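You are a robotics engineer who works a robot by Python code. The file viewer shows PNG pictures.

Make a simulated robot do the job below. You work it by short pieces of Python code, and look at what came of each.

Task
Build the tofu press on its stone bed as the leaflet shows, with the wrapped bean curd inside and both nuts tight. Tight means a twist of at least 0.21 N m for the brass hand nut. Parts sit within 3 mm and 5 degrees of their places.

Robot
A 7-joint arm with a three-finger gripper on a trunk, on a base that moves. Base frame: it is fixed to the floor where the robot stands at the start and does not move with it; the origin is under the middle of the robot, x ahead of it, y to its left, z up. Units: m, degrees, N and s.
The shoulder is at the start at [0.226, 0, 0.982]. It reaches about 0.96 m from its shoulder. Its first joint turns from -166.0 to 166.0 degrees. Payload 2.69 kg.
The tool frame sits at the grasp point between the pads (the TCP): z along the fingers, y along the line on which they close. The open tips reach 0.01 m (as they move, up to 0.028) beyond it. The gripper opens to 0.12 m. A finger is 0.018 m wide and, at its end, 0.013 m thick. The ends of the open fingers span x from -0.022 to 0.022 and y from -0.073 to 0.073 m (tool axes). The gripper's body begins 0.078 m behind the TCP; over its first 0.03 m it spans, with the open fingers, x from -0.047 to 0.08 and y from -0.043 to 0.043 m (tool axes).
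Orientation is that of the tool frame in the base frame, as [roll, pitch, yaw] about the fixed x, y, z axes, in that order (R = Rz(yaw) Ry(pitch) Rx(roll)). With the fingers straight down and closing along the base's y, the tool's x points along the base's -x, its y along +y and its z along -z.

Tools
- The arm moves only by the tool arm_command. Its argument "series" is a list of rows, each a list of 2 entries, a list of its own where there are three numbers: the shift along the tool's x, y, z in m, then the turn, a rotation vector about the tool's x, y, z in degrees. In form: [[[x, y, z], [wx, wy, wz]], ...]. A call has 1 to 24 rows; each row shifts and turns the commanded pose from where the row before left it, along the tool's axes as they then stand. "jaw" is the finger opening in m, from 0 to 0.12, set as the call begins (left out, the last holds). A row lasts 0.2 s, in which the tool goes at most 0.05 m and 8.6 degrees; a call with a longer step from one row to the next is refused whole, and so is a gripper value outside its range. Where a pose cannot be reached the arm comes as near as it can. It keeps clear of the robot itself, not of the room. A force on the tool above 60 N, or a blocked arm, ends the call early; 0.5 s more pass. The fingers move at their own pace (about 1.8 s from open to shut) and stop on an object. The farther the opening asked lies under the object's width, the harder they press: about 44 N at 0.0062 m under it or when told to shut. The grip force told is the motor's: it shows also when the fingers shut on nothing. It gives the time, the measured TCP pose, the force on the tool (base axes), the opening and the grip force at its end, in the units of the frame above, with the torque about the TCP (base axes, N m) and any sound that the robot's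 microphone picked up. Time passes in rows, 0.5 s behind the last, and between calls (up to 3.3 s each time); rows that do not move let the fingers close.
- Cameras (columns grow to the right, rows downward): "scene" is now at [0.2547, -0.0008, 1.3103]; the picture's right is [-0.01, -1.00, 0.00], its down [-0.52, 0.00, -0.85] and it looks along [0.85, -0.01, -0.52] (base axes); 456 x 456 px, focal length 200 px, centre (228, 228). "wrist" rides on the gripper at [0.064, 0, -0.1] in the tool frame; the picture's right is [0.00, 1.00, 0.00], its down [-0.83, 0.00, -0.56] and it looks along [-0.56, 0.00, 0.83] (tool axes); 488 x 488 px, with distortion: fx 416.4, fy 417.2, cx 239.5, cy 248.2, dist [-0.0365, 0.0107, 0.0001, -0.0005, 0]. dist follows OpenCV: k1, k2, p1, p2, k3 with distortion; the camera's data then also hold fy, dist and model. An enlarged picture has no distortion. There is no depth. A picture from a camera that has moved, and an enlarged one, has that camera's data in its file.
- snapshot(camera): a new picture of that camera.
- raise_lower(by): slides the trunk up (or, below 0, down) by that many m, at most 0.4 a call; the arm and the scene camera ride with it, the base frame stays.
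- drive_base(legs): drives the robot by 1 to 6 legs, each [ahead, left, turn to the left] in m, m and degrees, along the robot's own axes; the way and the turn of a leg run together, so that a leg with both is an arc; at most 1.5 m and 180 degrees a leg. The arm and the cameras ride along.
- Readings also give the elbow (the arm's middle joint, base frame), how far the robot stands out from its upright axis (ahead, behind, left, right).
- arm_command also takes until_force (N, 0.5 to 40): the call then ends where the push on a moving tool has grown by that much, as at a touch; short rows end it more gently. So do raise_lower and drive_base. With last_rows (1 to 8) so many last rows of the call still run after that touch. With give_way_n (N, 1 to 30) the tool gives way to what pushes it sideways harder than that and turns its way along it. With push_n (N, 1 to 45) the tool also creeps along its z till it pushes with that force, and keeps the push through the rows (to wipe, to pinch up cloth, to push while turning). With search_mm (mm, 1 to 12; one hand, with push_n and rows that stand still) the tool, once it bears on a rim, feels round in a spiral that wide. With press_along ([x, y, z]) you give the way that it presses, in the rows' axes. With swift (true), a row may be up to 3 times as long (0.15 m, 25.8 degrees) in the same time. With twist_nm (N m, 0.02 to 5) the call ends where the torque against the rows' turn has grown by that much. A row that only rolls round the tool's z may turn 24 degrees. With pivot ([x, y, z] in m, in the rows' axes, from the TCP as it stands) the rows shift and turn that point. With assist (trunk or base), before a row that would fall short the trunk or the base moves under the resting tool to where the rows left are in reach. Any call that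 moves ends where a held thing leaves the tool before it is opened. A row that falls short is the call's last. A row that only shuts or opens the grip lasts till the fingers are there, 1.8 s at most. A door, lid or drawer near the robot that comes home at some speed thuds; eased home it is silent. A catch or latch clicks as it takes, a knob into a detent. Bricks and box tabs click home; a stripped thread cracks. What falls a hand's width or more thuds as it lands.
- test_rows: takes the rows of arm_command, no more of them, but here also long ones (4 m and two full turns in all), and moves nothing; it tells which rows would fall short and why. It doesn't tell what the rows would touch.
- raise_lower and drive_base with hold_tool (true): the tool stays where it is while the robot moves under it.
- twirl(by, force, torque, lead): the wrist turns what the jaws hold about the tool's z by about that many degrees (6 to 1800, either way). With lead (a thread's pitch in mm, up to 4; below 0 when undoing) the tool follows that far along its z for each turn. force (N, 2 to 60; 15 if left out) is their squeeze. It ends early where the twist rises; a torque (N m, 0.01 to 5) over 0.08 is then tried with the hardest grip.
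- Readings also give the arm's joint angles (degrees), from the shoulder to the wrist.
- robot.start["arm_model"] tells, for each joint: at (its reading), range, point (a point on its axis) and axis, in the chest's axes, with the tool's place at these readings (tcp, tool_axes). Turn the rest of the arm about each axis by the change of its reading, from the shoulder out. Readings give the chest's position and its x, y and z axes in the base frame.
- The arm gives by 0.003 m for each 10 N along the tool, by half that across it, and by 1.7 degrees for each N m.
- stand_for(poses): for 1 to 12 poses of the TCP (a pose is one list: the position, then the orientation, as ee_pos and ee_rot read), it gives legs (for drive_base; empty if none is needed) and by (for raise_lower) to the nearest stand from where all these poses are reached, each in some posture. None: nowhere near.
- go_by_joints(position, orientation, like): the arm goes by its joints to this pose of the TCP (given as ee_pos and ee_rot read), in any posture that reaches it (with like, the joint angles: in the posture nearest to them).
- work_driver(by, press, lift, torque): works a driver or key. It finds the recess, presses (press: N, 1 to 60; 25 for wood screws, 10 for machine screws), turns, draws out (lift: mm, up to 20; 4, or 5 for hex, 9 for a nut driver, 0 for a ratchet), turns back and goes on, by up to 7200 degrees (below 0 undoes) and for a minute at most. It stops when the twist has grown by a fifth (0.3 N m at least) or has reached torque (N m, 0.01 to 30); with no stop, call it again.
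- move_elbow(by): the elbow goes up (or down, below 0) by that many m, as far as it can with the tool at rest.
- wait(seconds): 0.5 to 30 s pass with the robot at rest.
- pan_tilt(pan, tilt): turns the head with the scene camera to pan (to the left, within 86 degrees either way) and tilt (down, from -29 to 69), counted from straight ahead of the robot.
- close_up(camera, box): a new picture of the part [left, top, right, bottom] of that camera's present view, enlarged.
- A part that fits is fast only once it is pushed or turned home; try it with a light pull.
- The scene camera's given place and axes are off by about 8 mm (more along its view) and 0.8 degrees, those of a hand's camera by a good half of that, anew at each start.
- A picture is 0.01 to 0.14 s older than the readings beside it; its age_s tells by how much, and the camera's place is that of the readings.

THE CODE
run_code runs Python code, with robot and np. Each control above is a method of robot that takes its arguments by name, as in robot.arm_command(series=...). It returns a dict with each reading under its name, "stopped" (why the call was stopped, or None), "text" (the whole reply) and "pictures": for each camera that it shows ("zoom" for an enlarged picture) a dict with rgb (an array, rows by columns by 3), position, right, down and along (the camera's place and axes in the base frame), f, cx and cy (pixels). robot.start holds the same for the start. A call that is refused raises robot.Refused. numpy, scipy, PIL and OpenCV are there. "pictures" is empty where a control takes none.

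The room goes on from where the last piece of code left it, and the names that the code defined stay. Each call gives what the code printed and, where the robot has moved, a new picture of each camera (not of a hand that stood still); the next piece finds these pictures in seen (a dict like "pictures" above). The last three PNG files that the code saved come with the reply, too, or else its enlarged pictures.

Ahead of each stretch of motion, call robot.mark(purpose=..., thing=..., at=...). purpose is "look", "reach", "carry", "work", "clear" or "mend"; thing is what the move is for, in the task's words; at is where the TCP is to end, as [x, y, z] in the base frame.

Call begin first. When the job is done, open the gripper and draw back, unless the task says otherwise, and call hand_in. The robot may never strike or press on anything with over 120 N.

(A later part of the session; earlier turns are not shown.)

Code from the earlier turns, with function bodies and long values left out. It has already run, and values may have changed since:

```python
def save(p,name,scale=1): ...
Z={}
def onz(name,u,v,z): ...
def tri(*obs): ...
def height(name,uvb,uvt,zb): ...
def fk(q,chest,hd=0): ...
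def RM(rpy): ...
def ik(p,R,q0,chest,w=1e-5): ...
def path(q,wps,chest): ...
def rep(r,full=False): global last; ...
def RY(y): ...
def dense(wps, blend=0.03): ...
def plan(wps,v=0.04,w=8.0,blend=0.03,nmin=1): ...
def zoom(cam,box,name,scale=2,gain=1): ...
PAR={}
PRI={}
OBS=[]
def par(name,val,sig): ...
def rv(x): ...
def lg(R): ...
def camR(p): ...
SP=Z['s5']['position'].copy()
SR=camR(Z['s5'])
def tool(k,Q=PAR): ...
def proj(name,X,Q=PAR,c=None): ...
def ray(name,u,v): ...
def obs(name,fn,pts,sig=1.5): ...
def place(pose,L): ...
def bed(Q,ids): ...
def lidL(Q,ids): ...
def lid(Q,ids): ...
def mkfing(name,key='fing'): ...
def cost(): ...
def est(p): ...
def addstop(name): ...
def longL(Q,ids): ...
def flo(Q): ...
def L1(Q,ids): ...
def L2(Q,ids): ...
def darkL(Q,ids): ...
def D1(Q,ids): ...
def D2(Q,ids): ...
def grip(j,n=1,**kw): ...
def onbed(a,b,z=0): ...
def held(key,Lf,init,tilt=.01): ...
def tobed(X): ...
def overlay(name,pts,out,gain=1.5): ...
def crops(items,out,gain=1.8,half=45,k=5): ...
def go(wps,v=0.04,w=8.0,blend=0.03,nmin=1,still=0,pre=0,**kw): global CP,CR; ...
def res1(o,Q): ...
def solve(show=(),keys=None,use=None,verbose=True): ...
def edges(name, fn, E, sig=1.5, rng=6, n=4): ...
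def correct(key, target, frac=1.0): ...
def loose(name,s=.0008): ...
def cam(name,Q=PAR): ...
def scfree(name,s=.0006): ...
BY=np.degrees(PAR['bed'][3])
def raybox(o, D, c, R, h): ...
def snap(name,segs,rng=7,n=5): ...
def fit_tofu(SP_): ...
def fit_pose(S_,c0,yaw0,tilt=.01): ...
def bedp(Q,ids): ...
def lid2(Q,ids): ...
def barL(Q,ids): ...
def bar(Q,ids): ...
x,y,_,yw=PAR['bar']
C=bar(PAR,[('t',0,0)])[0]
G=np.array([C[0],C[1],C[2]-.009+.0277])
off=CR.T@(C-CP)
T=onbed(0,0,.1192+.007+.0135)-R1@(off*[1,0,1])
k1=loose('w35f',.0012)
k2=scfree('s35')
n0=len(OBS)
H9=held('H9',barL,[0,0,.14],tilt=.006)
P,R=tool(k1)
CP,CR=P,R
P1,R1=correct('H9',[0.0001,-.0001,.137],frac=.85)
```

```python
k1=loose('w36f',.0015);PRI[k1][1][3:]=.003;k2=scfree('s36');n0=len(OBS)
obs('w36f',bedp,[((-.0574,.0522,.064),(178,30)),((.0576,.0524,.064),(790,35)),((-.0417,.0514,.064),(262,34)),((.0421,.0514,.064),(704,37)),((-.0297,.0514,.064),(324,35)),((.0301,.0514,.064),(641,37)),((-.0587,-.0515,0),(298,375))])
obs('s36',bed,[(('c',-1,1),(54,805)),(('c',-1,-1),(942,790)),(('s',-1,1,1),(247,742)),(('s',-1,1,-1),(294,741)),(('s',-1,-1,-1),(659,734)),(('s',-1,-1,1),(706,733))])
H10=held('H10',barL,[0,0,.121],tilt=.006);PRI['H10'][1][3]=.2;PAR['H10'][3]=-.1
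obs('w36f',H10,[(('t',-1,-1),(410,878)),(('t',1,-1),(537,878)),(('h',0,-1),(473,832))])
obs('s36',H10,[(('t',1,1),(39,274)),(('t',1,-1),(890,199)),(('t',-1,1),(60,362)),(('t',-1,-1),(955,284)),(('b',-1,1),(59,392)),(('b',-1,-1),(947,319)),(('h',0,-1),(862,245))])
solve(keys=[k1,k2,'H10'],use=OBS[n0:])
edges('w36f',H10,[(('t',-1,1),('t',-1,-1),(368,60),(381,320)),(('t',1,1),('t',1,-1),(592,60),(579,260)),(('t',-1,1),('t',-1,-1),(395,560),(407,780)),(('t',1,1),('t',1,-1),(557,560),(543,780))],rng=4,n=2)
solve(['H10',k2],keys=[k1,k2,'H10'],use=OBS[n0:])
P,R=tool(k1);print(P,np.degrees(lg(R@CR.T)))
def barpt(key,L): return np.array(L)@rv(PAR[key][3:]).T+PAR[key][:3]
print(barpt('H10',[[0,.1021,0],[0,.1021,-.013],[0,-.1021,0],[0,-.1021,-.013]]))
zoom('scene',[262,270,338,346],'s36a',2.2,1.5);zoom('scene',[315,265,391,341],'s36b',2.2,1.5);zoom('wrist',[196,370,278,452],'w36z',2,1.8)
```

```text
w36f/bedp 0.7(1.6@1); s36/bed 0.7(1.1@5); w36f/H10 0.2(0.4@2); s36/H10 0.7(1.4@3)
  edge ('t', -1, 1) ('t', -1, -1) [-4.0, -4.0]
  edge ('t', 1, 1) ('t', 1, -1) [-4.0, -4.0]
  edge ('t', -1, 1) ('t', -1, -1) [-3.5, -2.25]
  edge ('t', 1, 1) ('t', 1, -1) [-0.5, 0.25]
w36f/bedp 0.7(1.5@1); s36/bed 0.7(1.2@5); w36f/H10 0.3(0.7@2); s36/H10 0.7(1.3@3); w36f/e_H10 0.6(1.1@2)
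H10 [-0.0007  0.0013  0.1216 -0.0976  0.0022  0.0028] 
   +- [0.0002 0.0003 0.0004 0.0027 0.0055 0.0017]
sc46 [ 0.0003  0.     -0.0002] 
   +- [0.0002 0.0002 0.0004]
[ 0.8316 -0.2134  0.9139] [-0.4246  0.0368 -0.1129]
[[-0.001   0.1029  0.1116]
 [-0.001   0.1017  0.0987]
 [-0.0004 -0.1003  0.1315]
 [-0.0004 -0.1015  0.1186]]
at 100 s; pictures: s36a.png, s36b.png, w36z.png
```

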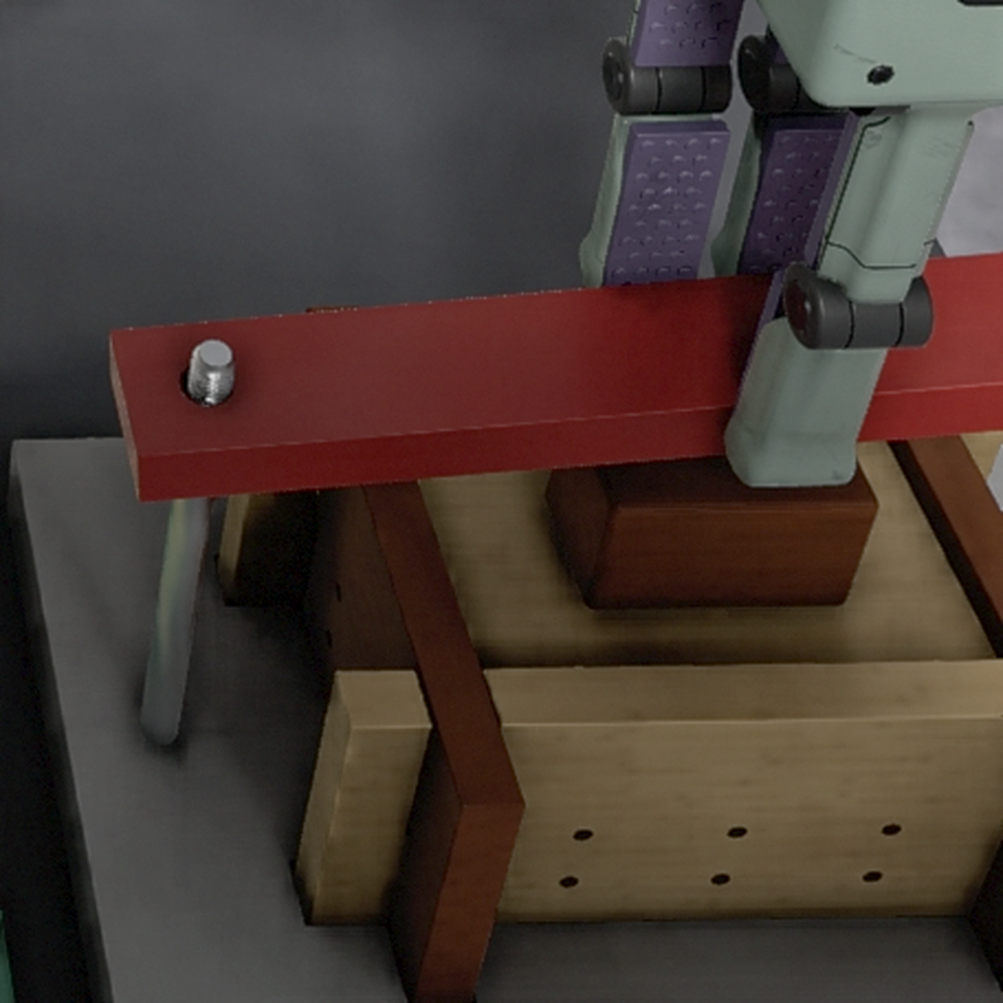

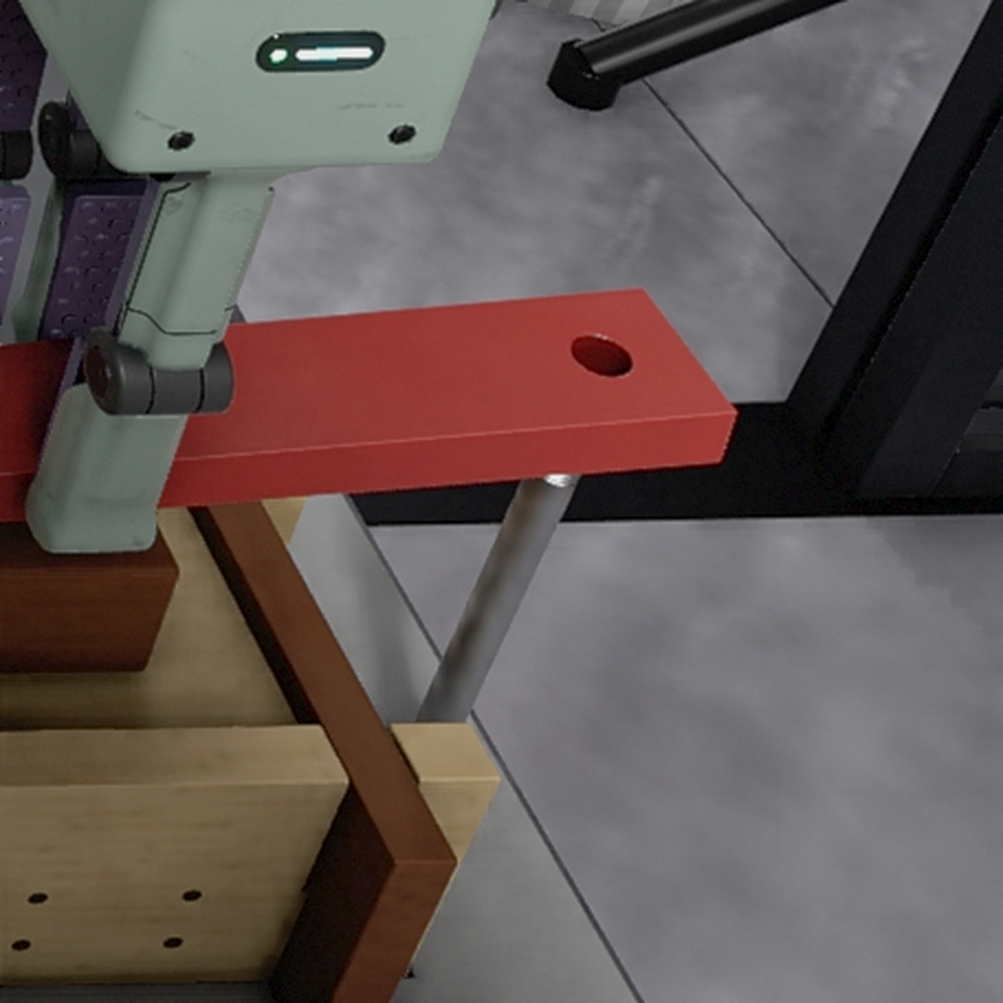

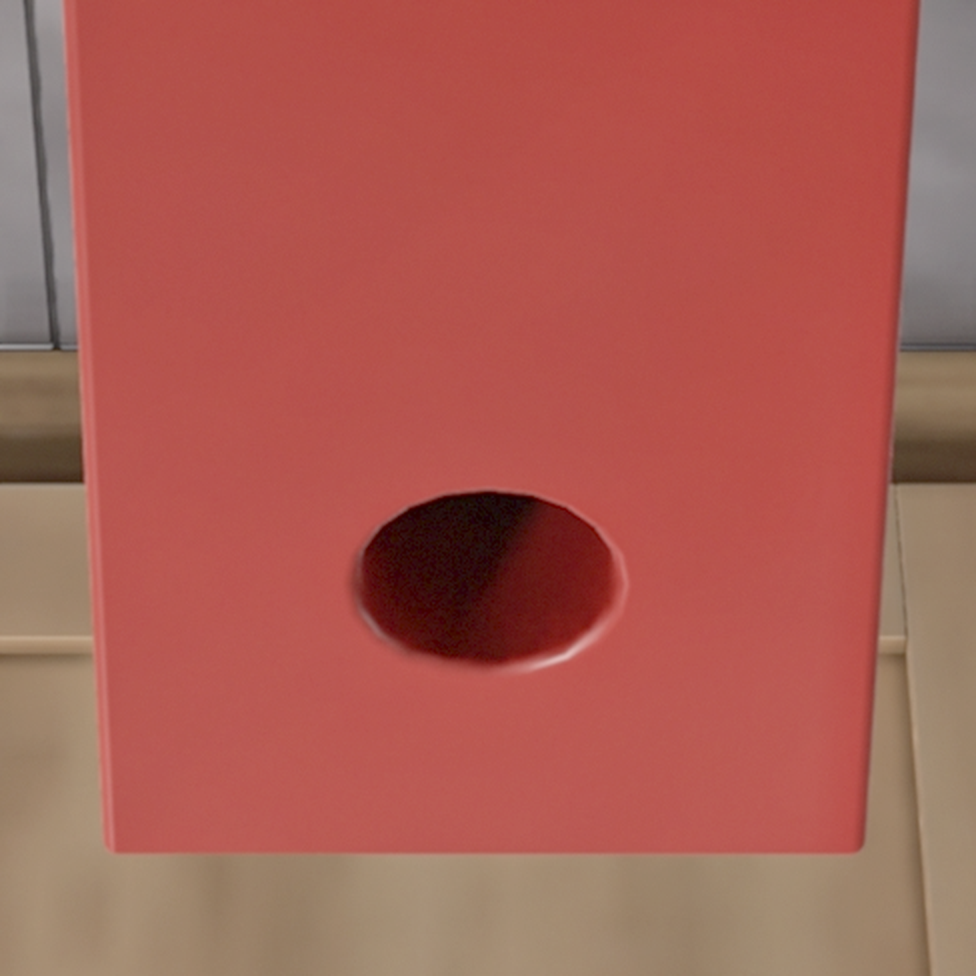

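```python
CP,CR=P,R
def moveheld(key,Lpt,target,rot):
    # bring the part's point Lpt to target and its turn to rot (bed axes)
    B=rv([0,0,PAR['bed'][3]]);X=place(PAR['bed'],barpt(key,Lpt));dR=B@rv(rot)@rv(-PAR[key][3:])@B.T
    return place(PAR['bed'],target)+dR@(CP-X),dR@CR
P1,R1=moveheld('H10',[0,-.1021,-.013],[0.0001,-.1021,.1198],[-.022,.001,0]);print(P1-CP)
robot.mark(purpose='mend',thing='red press bar',at=P1.tolist())
r=go([(P1,R1)],v=0.003,w=1.5)
zoom('wrist',[0,0,488,488],'w37f',2,1.5);zoom('scene',[266,265,376,375],'s37',2.2,1.5)
```

```text
[ 0.0008 -0.0024  0.0089]
t 101.1 pos [0.8323, -0.2159, 0.9229] rot [-180.0, -4.1, 90.0] F [-0.2, -0.1, 0.4] T [-0.05, -0.02, -0.02] gap 0.03 43.7 elb [0.7686, 0.1196, 1.1188] q [-26.8, 111.4, 77.8, 109.1, -113.9, -98.0, 4.8]  
rows 5 err mm [-0.1519 -0.0318  0.1131] deg [ 0.4603 -0.155  -0.3856] chest [0.3586, 0.0002, 0.9821]
{"joints allow a turn about the tool's z of": [170.0, -180.0]}
at 101 s; pictures: scene, wrist, w37f.png, s37.png
```

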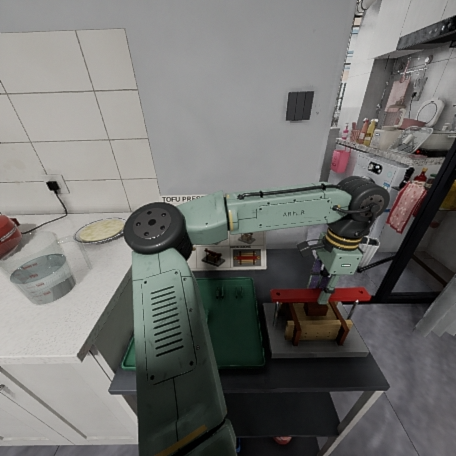

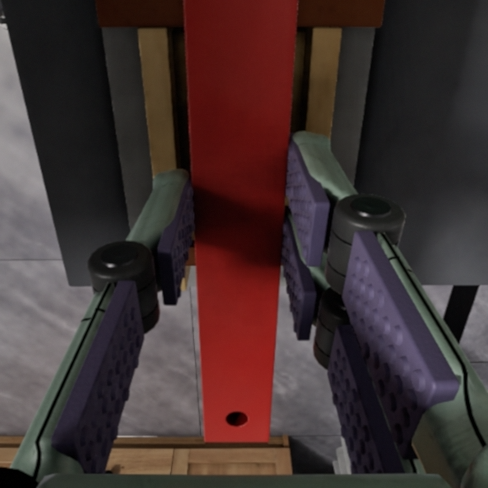

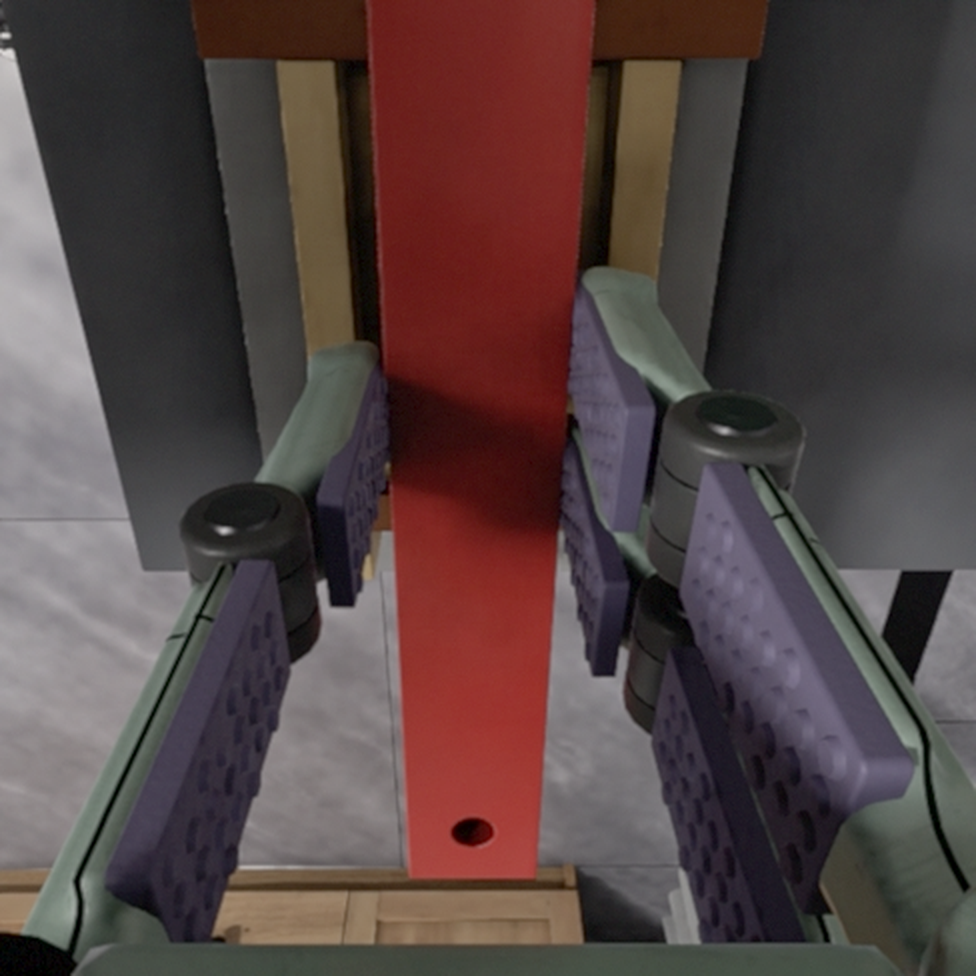

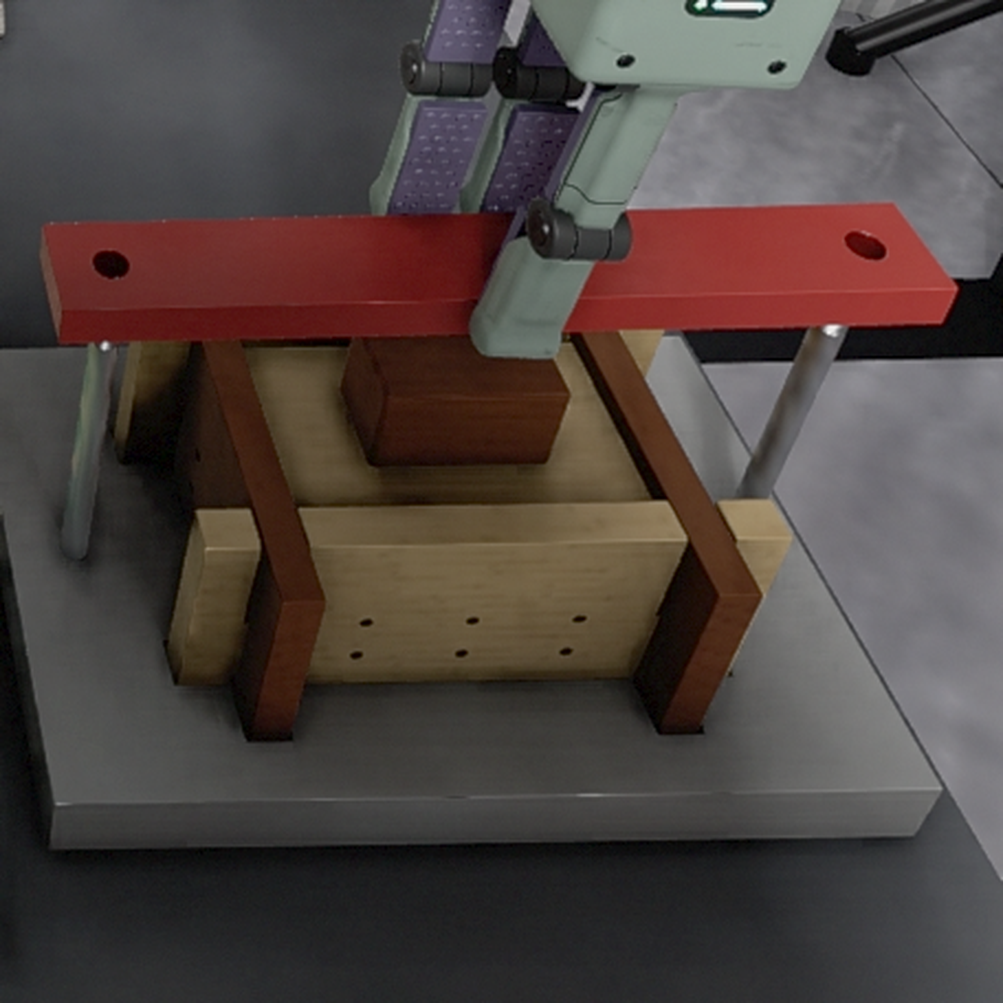

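```python
k1=loose('w37f',.0015);PRI[k1][1][3:]=.003;k2=scfree('s37');n0=len(OBS)
obs('w37f',bedp,[((-.0574,.0522,.064),(200,58)),((.0576,.0524,.064),(762,58)),((-.0417,.0514,.064),(276,60)),((.0421,.0514,.064),(682,61)),((-.0297,.0514,.064),(334,60)),((.0301,.0514,.064),(623,61))])
obs('s37',bed,[(('c',-1,1),(54,805)),(('c',-1,-1),(942,790)),(('s',-1,1,1),(247,742)),(('s',-1,1,-1),(294,741)),(('s',-1,-1,-1),(659,734)),(('s',-1,-1,1),(706,733))])
H11=held('H11',barL,[0,0,.13],tilt=.006);PRI['H11'][1][3]=.2
obs('w37f',H11,[(('t',-1,-1),(410,879)),(('t',1,-1),(537,879)),(('h',0,-1),(472.5,832))])
obs('s37',H11,[(('t',1,1),(44,224)),(('t',1,-1),(893,203)),(('t',-1,1),(63,311)),(('t',-1,-1),(959,287)),(('b',-1,1),(59,343)),(('b',-1,-1),(943,323)),(('h',0,-1),(865.5,245)),(('h',0,1),(111,264))])
solve(keys=[k1,k2,'H11'],use=OBS[n0:])
edges('w37f',H11,[(('t',-1,1),('t',-1,-1),(368,70),(381,320)),(('t',1,1),('t',1,-1),(592,70),(579,260)),(('t',-1,1),('t',-1,-1),(395,560),(407,780)),(('t',1,1),('t',1,-1),(557,560),(543,780))],rng=6,n=2)
solve(['H11',k2],keys=[k1,k2,'H11'],use=OBS[n0:])
P,R=tool(k1);print(P-CP,np.degrees(lg(R@CR.T)))
print(barpt('H11',[[0,.1021,0],[0,.1021,-.013],[0,-.1021,0],[0,-.1021,-.013]]))
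for s in (1,-1):
    O=[(o[0],*uv) for o in OBS if o[1] is bed for i,uv in zip(o[2],o[3]) if i==('p',s)]
    X,e=tri(*O);print('post',s,tobed(X),e)
```

```text
w37f/bedp 0.9(2.0@1); s37/bed 0.7(1.2@5); w37f/H11 0.5(0.8@2); s37/H11 0.6(1.5@3)
  edge ('t', -1, 1) ('t', -1, -1) [-6.0, -5.0]
  edge ('t', 1, 1) ('t', 1, -1) [-4.0, -3.25]
  edge ('t', -1, 1) ('t', -1, -1) [-3.25, -2.5]
  edge ('t', 1, 1) ('t', 1, -1) [-0.25, 0.25]
w37f/bedp 0.9(2.2@1); s37/bed 0.7(1.3@5); w37f/H11 0.5(0.8@2); s37/H11 0.6(1.5@3); w37f/e_H11 0.5(0.8@2)
H11 [-0.0002  0.0011  0.1307 -0.0132  0.0017 -0.0047] 
   +- [0.0002 0.0003 0.0004 0.0024 0.0055 0.0017]
sc47 [ 0.0002  0.0001 -0.    ] 
   +- [0.0002 0.0002 0.0004]
[-0.0005  0.001  -0.    ] [ 0.3681 -0.0041 -0.1419]
[[ 0.0003  0.1032  0.1293]
 [ 0.0003  0.103   0.1163]
 [-0.0007 -0.101   0.132 ]
 [-0.0007 -0.1012  0.119 ]]
post 1 [-0.      0.1022  0.1193] [0.0002, 0.0002, 0.0003, 0.0001, 0.0003, 0.0003, 0.0001, 0.0002, 0.0001, 0.0002, 0.0003]
post -1 [ 0.     -0.102   0.1191] [0.0005, 0.0003, 0.0005, 0.0003, 0.0003, 0.0002, 0.0005, 0.0003, 0.0, 0.0003, 0.0001, 0.0002, 0.0001]
at 101 s; pictures: none, as the robot has not moved
```

```python
CP,CR=P,R
P1,R1=moveheld('H11',[0,0,-.013],[0.0,0.0,.1179],[-.0132,0,0]);print(P1-CP)
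r=go([(P1,R1),(P1-[0,0,.004],R1)],v=0.001,w=.25,blend=.0001)
zoom('wrist',[0,0,488,488],'w38f',2,1.5);zoom('scene',[266,265,376,375],'s38',2.2,1.5)
```

```text
[ 0.0002 -0.0009  0.0002]
t 102.7 pos [0.8321, -0.2171, 0.9179] rot [180.0, -4.3, 90.5] F [-0.8, 0.5, -1.0] T [0.02, -0.02, 0.01] gap 0.03 43.8 elb [0.7755, 0.1186, 1.1174] q [-26.6, 111.1, 78.2, 109.3, -113.5, -97.6, 4.1]  
rows 7 err mm [-0.0525 -1.3482 -1.0957] deg [ 0.2899 -0.0493 -0.012 ] chest [0.3586, 0.0002, 0.982]
{"joints allow a turn about the tool's z of": [170.0, -180.0]}
at 103 s; pictures: scene, wrist, w38f.png, s38.png
```

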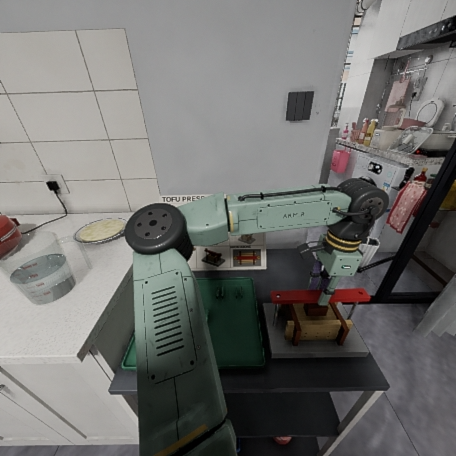

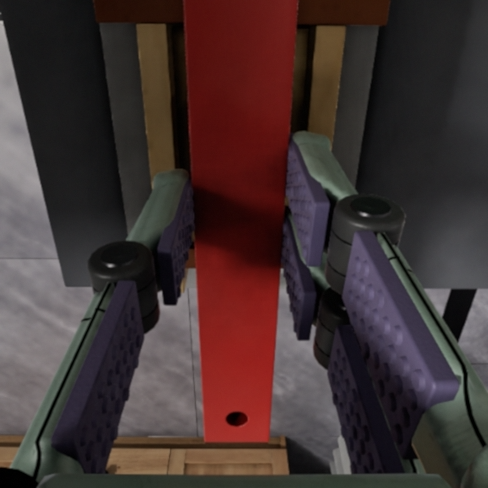

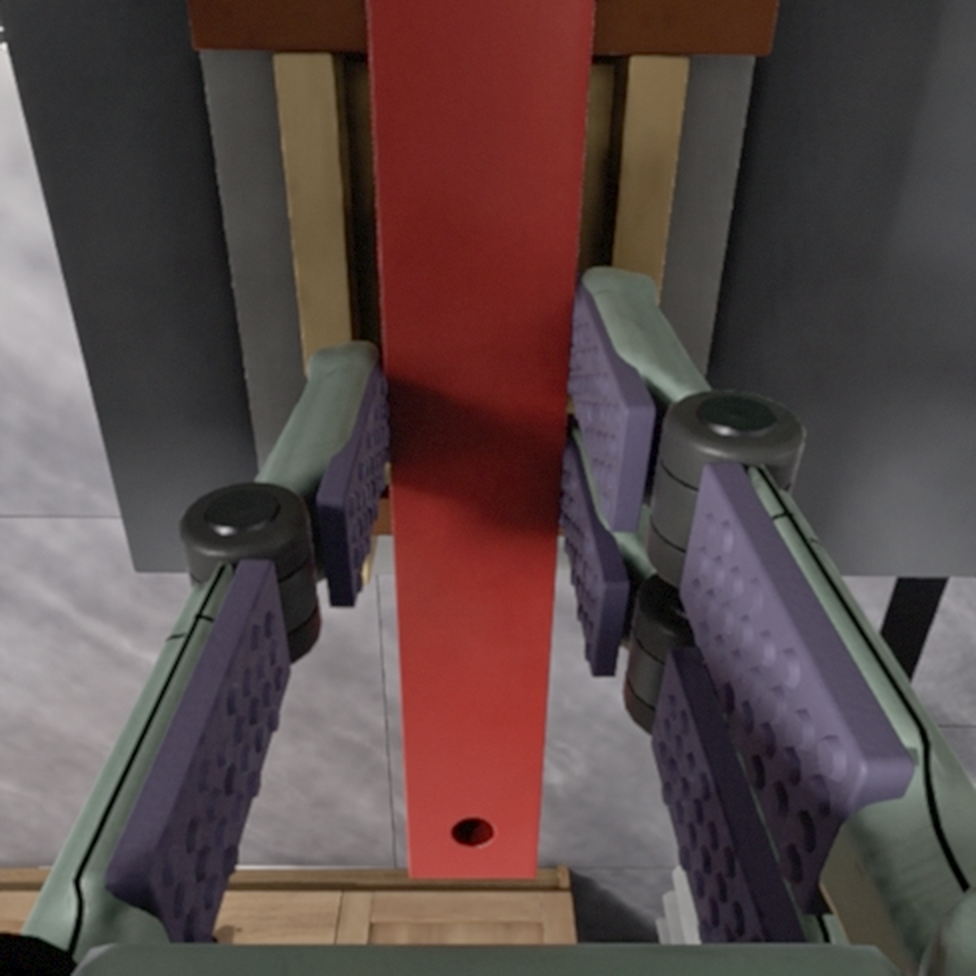

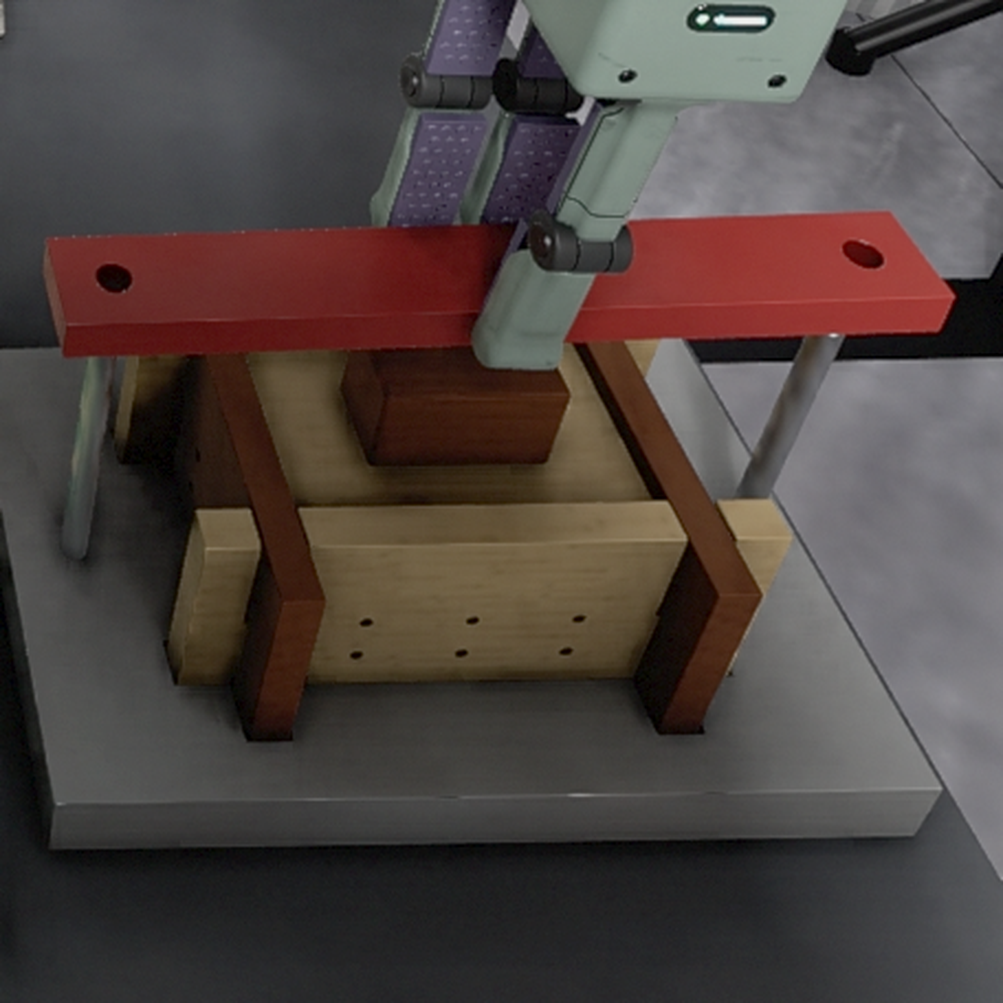

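```python
X=onbed(0,0,.114);dR=rv([.013,0,0])
P1=X+[0,0,-.012]+dR@(CP-X);R1=dR@CR
robot.mark(purpose='carry',thing='red press bar',at=(P1-[0,0,.015]).tolist())
r=go([(P1,R1),(P1-[0,0,.018],R1)],v=0.003,blend=.001,until_force=5)
zoom('wrist',[0,0,488,488],'w39f',2,1.5);zoom('scene',[266,265,376,375],'s39',2.2,1.5)
```

```text
t 105.4 pos [0.832, -0.217, 0.8956] rot [179.9, -4.7, 90.5] F [0.7, -0.3, 0.5] T [0.03, -0.03, 0.01] gap 0.03 43.3 elb [0.7789, 0.1171, 1.1101] q [-26.2, 110.0, 80.8, 110.7, -111.7, -95.9, 3.4] STOP stopped in row 11: the force on the tool changed by as much as was asked; the commanded pose now lies on the row's line, as far along as the tool got
rows 12 err mm [0. 0. 0.] deg [-0.0541 -0.1454 -0.0207] chest [0.3585, -0.0002, 0.9808]
{"joints allow a turn about the tool's z of": [170.0, -180.0]}
at 105 s; pictures: scene, wrist, w39f.png, s39.png
```

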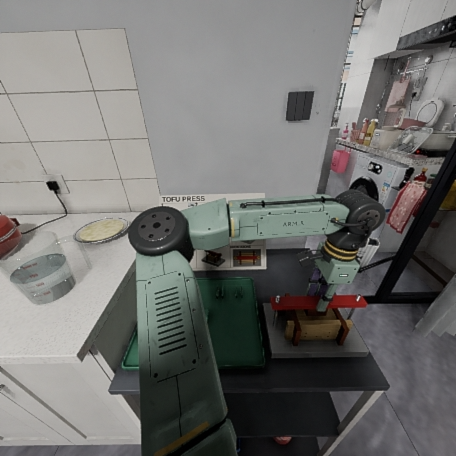

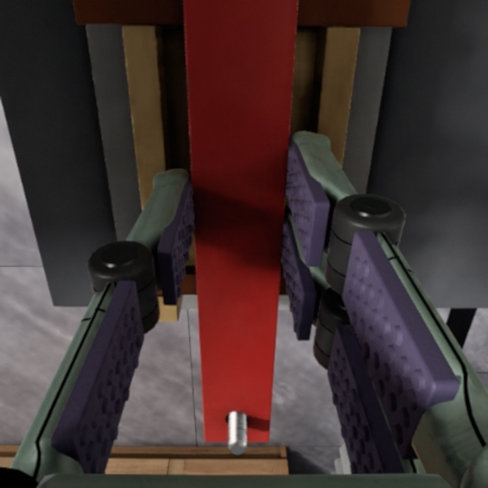

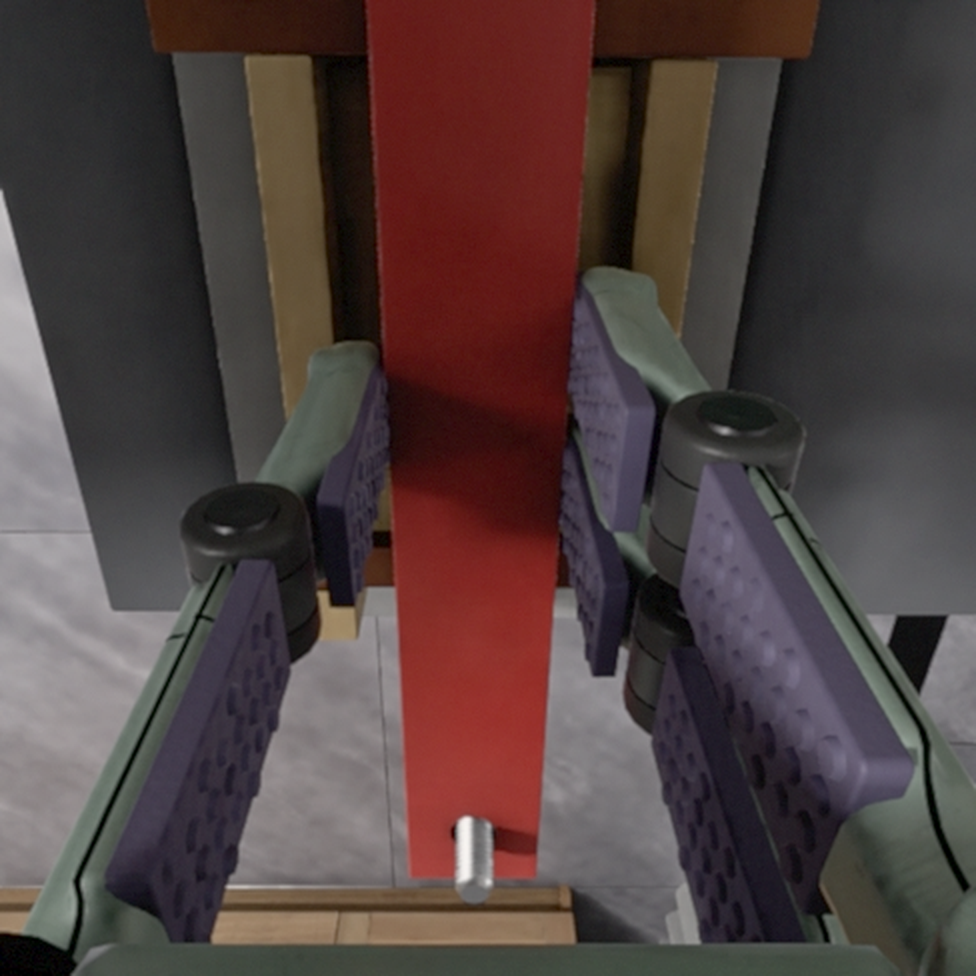

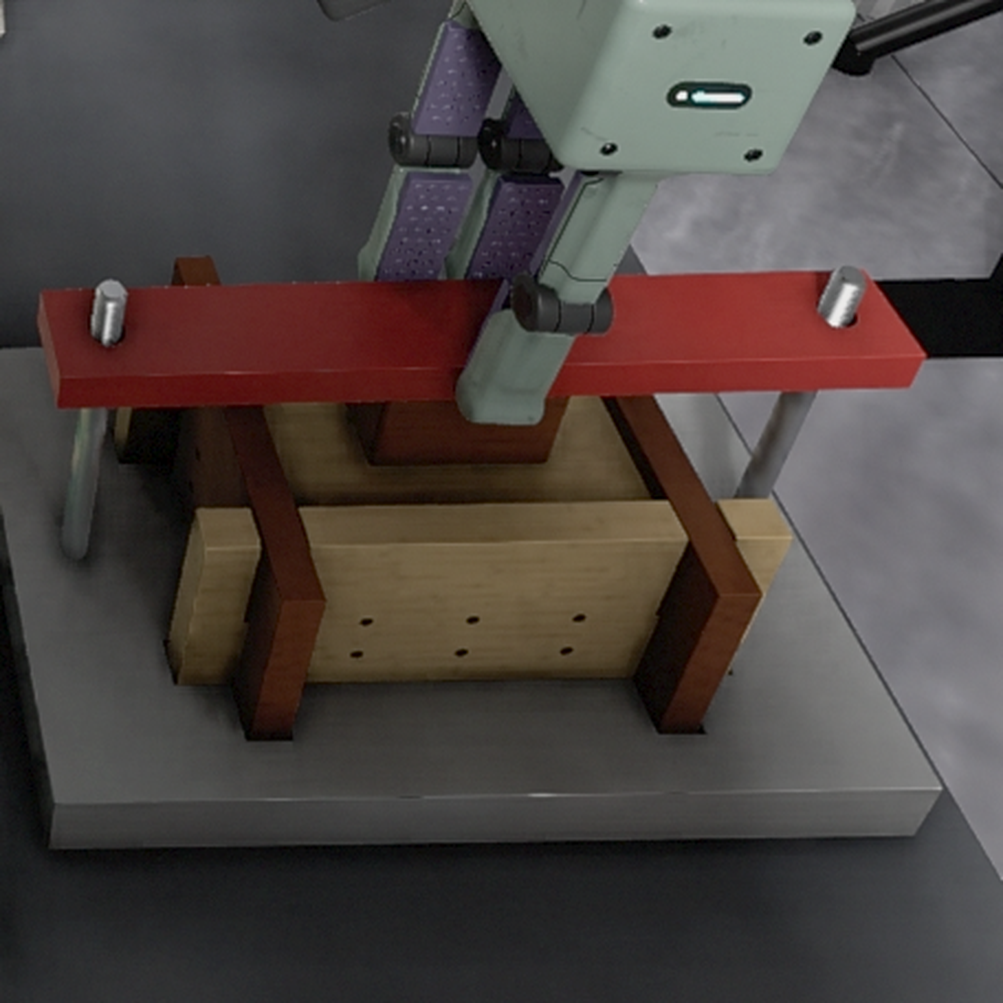

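```python
k1=loose('w39f',.0015);PRI[k1][1][3:]=.003;k2=scfree('s39');n0=len(OBS)
obs('w39f',bedp,[((-.0574,.0522,.064),(156,51)),((.0576,.0524,.064),(809,57)),((-.0417,.0514,.064),(245,55)),((.0421,.0514,.064),(717,61)),((-.0297,.0514,.064),(312,56)),((.0301,.0514,.064),(650,60)),((-.0297,-.0796,.064),(357,639))])
obs('s39',bed,[(('c',-1,1),(54,804)),(('c',-1,-1),(942,789)),(('s',-1,1,1),(247,741)),(('s',-1,1,-1),(294,740)),(('s',-1,-1,-1),(659,733)),(('s',-1,-1,1),(706,732)),(('p',1),(110,290)),(('p',-1),(851,276))])
H12=held('H12',barL,[0,0,.102],tilt=.006);PRI['H12'][1][3]=.2
obs('w39f',H12,[(('t',-1,-1),(410,879)),(('t',1,-1),(537,879))])
obs('s39',H12,[(('t',1,1),(41,292)),(('t',1,-1),(866,271)),(('t',-1,1),(60,377)),(('t',-1,-1),(927,353)),(('b',-1,1),(56,409)),(('b',-1,-1),(911,387))])
solve(['H12',k2],keys=[k1,k2,'H12'],use=OBS[n0:]);print(tool(k1)[0])
n0=len(OBS);k3=loose('w32f',.0015)
LB=held('LB',lidL,[0,0,.056],tilt=.003);PAR['LB'][5]=PRI['LB'][0][5]=-np.pi/2
obs('w32f',bedp,[((-.0574,.0522,.064),(200,25)),((.0576,.0524,.064),(762,28)),((-.0417,.0514,.064),(275,29)),((.0421,.0514,.064),(683,31)),((-.0297,-.0796,.064),(374,537)),((0,-.102,.1192),(477,736))])
obs('w32f',LB,[(('h',1,-1),(419,418)),(('h',1,1),(535,419)),(('h',-1,-1),(409,192)),(('h',-1,1),(548,193))],2)
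obs('s35',LB,[(('h',-1,1),(361,377)),(('h',-1,-1),(388,452)),(('h',1,-1),(558,447))],2)
solve(['LB'],keys=[k3,'LB'],use=OBS[n0:]);print('handle top',PAR['LB'][2]+PAR['lidd'][5])
# nuts
zn=flo(PAR)+.012
for nm,vs,c in (('s34',[(121,443),(174,452),(192,501),(162,558),(102,583),(47,573),(33,525),(64,468)],(111,511)),('s24',[(106,419),(150,435),(158,480),(122,525),(66,537),(23,519),(20,475),(55,433)],(87,477))):
    X=np.array([onz(nm,*v,zn) for v in vs]);C=X.mean(0);d=X-C
    a=np.arctan2(d[:,1],d[:,0]);print(C,onz(nm,*c,zn),np.linalg.norm(d,axis=1),np.degrees(np.angle(np.exp(8j*a).mean())/8))
print(height('s34',(112,610),(102,583),flo(PAR)),height('s24',(75,565),(66,537),flo(PAR)))
```

```text
w39f/bedp 0.7(1.7@1); s39/bed 0.7(1.6@5); w39f/H12 0.2(0.3@0); s39/H12 1.1(2.2@3)
H12 [ 0.0004 -0.0007  0.1021 -0.0127  0.0031 -0.0017] 
   +- [0.0009 0.0005 0.0012 0.0077 0.0057 0.0061]
sc49 [ 0.     -0.     -0.0001] 
   +- [0.0003 0.0002 0.0004]
[ 0.832  -0.2169  0.8955]
w32f/bedp 1.0(2.0@1); w32f/LB 0.3(0.5@3); s35/LB 0.5(1.0@0)
LB [-0.0001 -0.0007  0.0568 -0.0002 -0.0002 -1.5719] 
   +- [0.0003 0.0003 0.0006 0.003  0.003  0.0068]
handle top 0.08792642440186998
[0.8277 0.2623 0.7667] [0.8279 0.2626 0.7667] [0.0169 0.0165 0.017  0.0182 0.0165 0.0164 0.0166 0.018 ] 11.310788308479287
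[0.8978 0.2625 0.7667] [0.8979 0.2627 0.7667] [0.0168 0.0165 0.0175 0.0185 0.0165 0.0163 0.0168 0.0178] -0.20896629304468772
(array([0.8129, 0.2597, 0.7547]), array([0.813 , 0.2595, 0.7645])) (array([0.8825, 0.2631, 0.7547]), array([0.8826, 0.2629, 0.765 ]))
at 105 s; pictures: none, as the robot has not moved
```

```python
_cam=cam
par('pre',[-.233,0,0,0],[.03,.02,.001,.02])
def cam(name,Q=PAR):
    if name in ('c1','c2','t1','t2'):
        return SP+Q['sm'][:3]+Q['pre'][:3],rv([0,0,Q['pre'][3]])@rv(Q['sm'][3:])@SR
    return _cam(name,Q)
for n in ('t1','t2'): Z[n]['cam']='scene'
n0=len(OBS)
obs('t1',L1,[(('t',-1,1),(266,214)),(('t',-1,-1),(774,200)),(('b',-1,1),(303,388)),(('b',-1,-1),(786,375))])
obs('t1',bar,[(('h',0,1),(205,698)),(('h',0,-1),(937,679))])
obs('t2',bed,[(('c',-1,1),(716,771)),(('c',1,1),(651,414)),(('p',1),(776,240))])
solve(['pre'],keys=['pre'],use=OBS[n0:]);del OBS[n0:]
print('corner top',tri(('c2',174,278),('s3',387,829)),'bottom',tri(('c2',204,364),('s3',412,862)),'panel',tri(('c2',274,252),('s3',469,768)))
print('nuts',tri(('t1',283,422),('s2',204,407)),tri(('t1',223,577),('s2',142,568)))
zc=tri(('c2',204,364),('s3',412,862))[0][2]
for nm,uv in (('c2',(413,0)),('c2',(300,200)),('s2',(0,247)),('s2',(150,22)),('t1',(0,243)),('t1',(158,0))): print(onz(nm,*uv,zc))
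# hand body in tool axes, from two scene views
def tray(name,k,u,v):
    o,d=ray(name,u,v);P,R=tool(k);return R.T@(o-P),R.T@d
def ttri(*L):
    A=np.zeros((3,3));b=np.zeros(3);rs=[tray(*l) for l in L]
    for o,d in rs: M=np.eye(3)-np.outer(d,d);A+=M;b+=M@o
    X=np.linalg.solve(A,b);return X,[round(float(np.linalg.norm(np.cross(X-o,d))),4) for o,d in rs]
ka,kb=addstop('w34f'),addstop('w11f')
for a,b in (((255,484),(699,176)),((466,478),(891,172)),((301,613),(651,304)),((505,607),(834,301))): print(ttri(('s34',ka,*a),('s12',kb,*b)))
for uv in ((700,340),(710,455),(728,310),(712,192)):
    o,d=tray('s34',ka,*uv);print(o+d*(-.047-o[0])/d[0])
for uv in ((200,445),(268,632),(548,622),(520,440)):
    o,d=tray('s34',ka,*uv);print(o+d*(-.041-o[1])/d[1])
```

```text
t1/L1 1.6(2.8@1); t1/bar 0.5(0.6@1); t2/bed 0.5(0.8@1)
pre [-0.2321 -0.0034 -0.0011 -0.0005] 
   +- [0.0006 0.0008 0.0005 0.0013]
corner top (array([0.6869, 0.3042, 0.9047]), [0.0005, 0.0005]) bottom (array([0.6878, 0.3057, 0.8778]), [0.0008, 0.0008]) panel (array([0.7255, 0.3053, 0.8769]), [0.0008, 0.0008])
nuts (array([0.8976, 0.2624, 0.7678]), [0.0003, 0.0003]) (array([0.8268, 0.2613, 0.7688]), [0.0003, 0.0003])
[0.8227 0.306  0.8778]
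[0.7425 0.3048 0.8778]
[0.8835 0.3089 0.8778]
[1.0122 0.3009 0.8778]
[0.8443 0.3075 0.8778]
[0.9749 0.3029 0.8778]
(array([ 0.017 , -0.0423, -0.1279]), [0.0001, 0.0001])
(array([-0.0168, -0.0423, -0.128 ]), [0.0001, 0.0001])
(array([ 0.0171, -0.0423, -0.0922]), [0.0002, 0.0002])
(array([-0.0169, -0.0421, -0.0918]), [0.0001, 0.0001])
[-0.047  -0.0084 -0.1134]
[-0.047  -0.0155 -0.0914]
[-0.047   0.0098 -0.0964]
[-0.047   0.0138 -0.124 ]
[ 0.0244 -0.041  -0.1363]
[ 0.0247 -0.041  -0.0844]
[-0.0228 -0.041  -0.0851]
[-0.0264 -0.041  -0.1353]
at 105 s; pictures: none, as the robot has not moved
```

```python
crops([('s33',140,560),('s33',60,640),('s33',300,895),('w33f',190,250)],'o.png',half=60,k=4)
for z in (.757,.760,.763,.766):
    print(z,'near rim outer(w)',onz('w33f',137,0,z)[:2],onz('w33f',290,805,z)[:2],'scene top in/out',onz('s33',500,873,z)[:2],onz('s33',500,889,z)[:2])
print('bottom',onz('s33',500,908,.750))
crops([('s23',138,512),('s33',170,545),('s24',90,490),('s34',113,525)],'o2.png',half=95,k=3)
```

```text
0.757 near rim outer(w) [0.7255 0.2069] [ 0.7287 -0.015 ] scene top in/out [0.7354 0.1381] [0.7315 0.1372]
0.76 near rim outer(w) [0.7266 0.207 ] [ 0.7297 -0.0107] scene top in/out [0.734  0.1373] [0.7301 0.1365]
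0.763 near rim outer(w) [0.7276 0.2072] [ 0.7307 -0.0064] scene top in/out [0.7327 0.1366] [0.7288 0.1357]
0.766 near rim outer(w) [0.7287 0.2074] [ 0.7317 -0.0022] scene top in/out [0.7313 0.1358] [0.7274 0.135 ]
bottom [0.7299 0.1379 0.75  ]
at 105 s; pictures: o.png, o2.png
```

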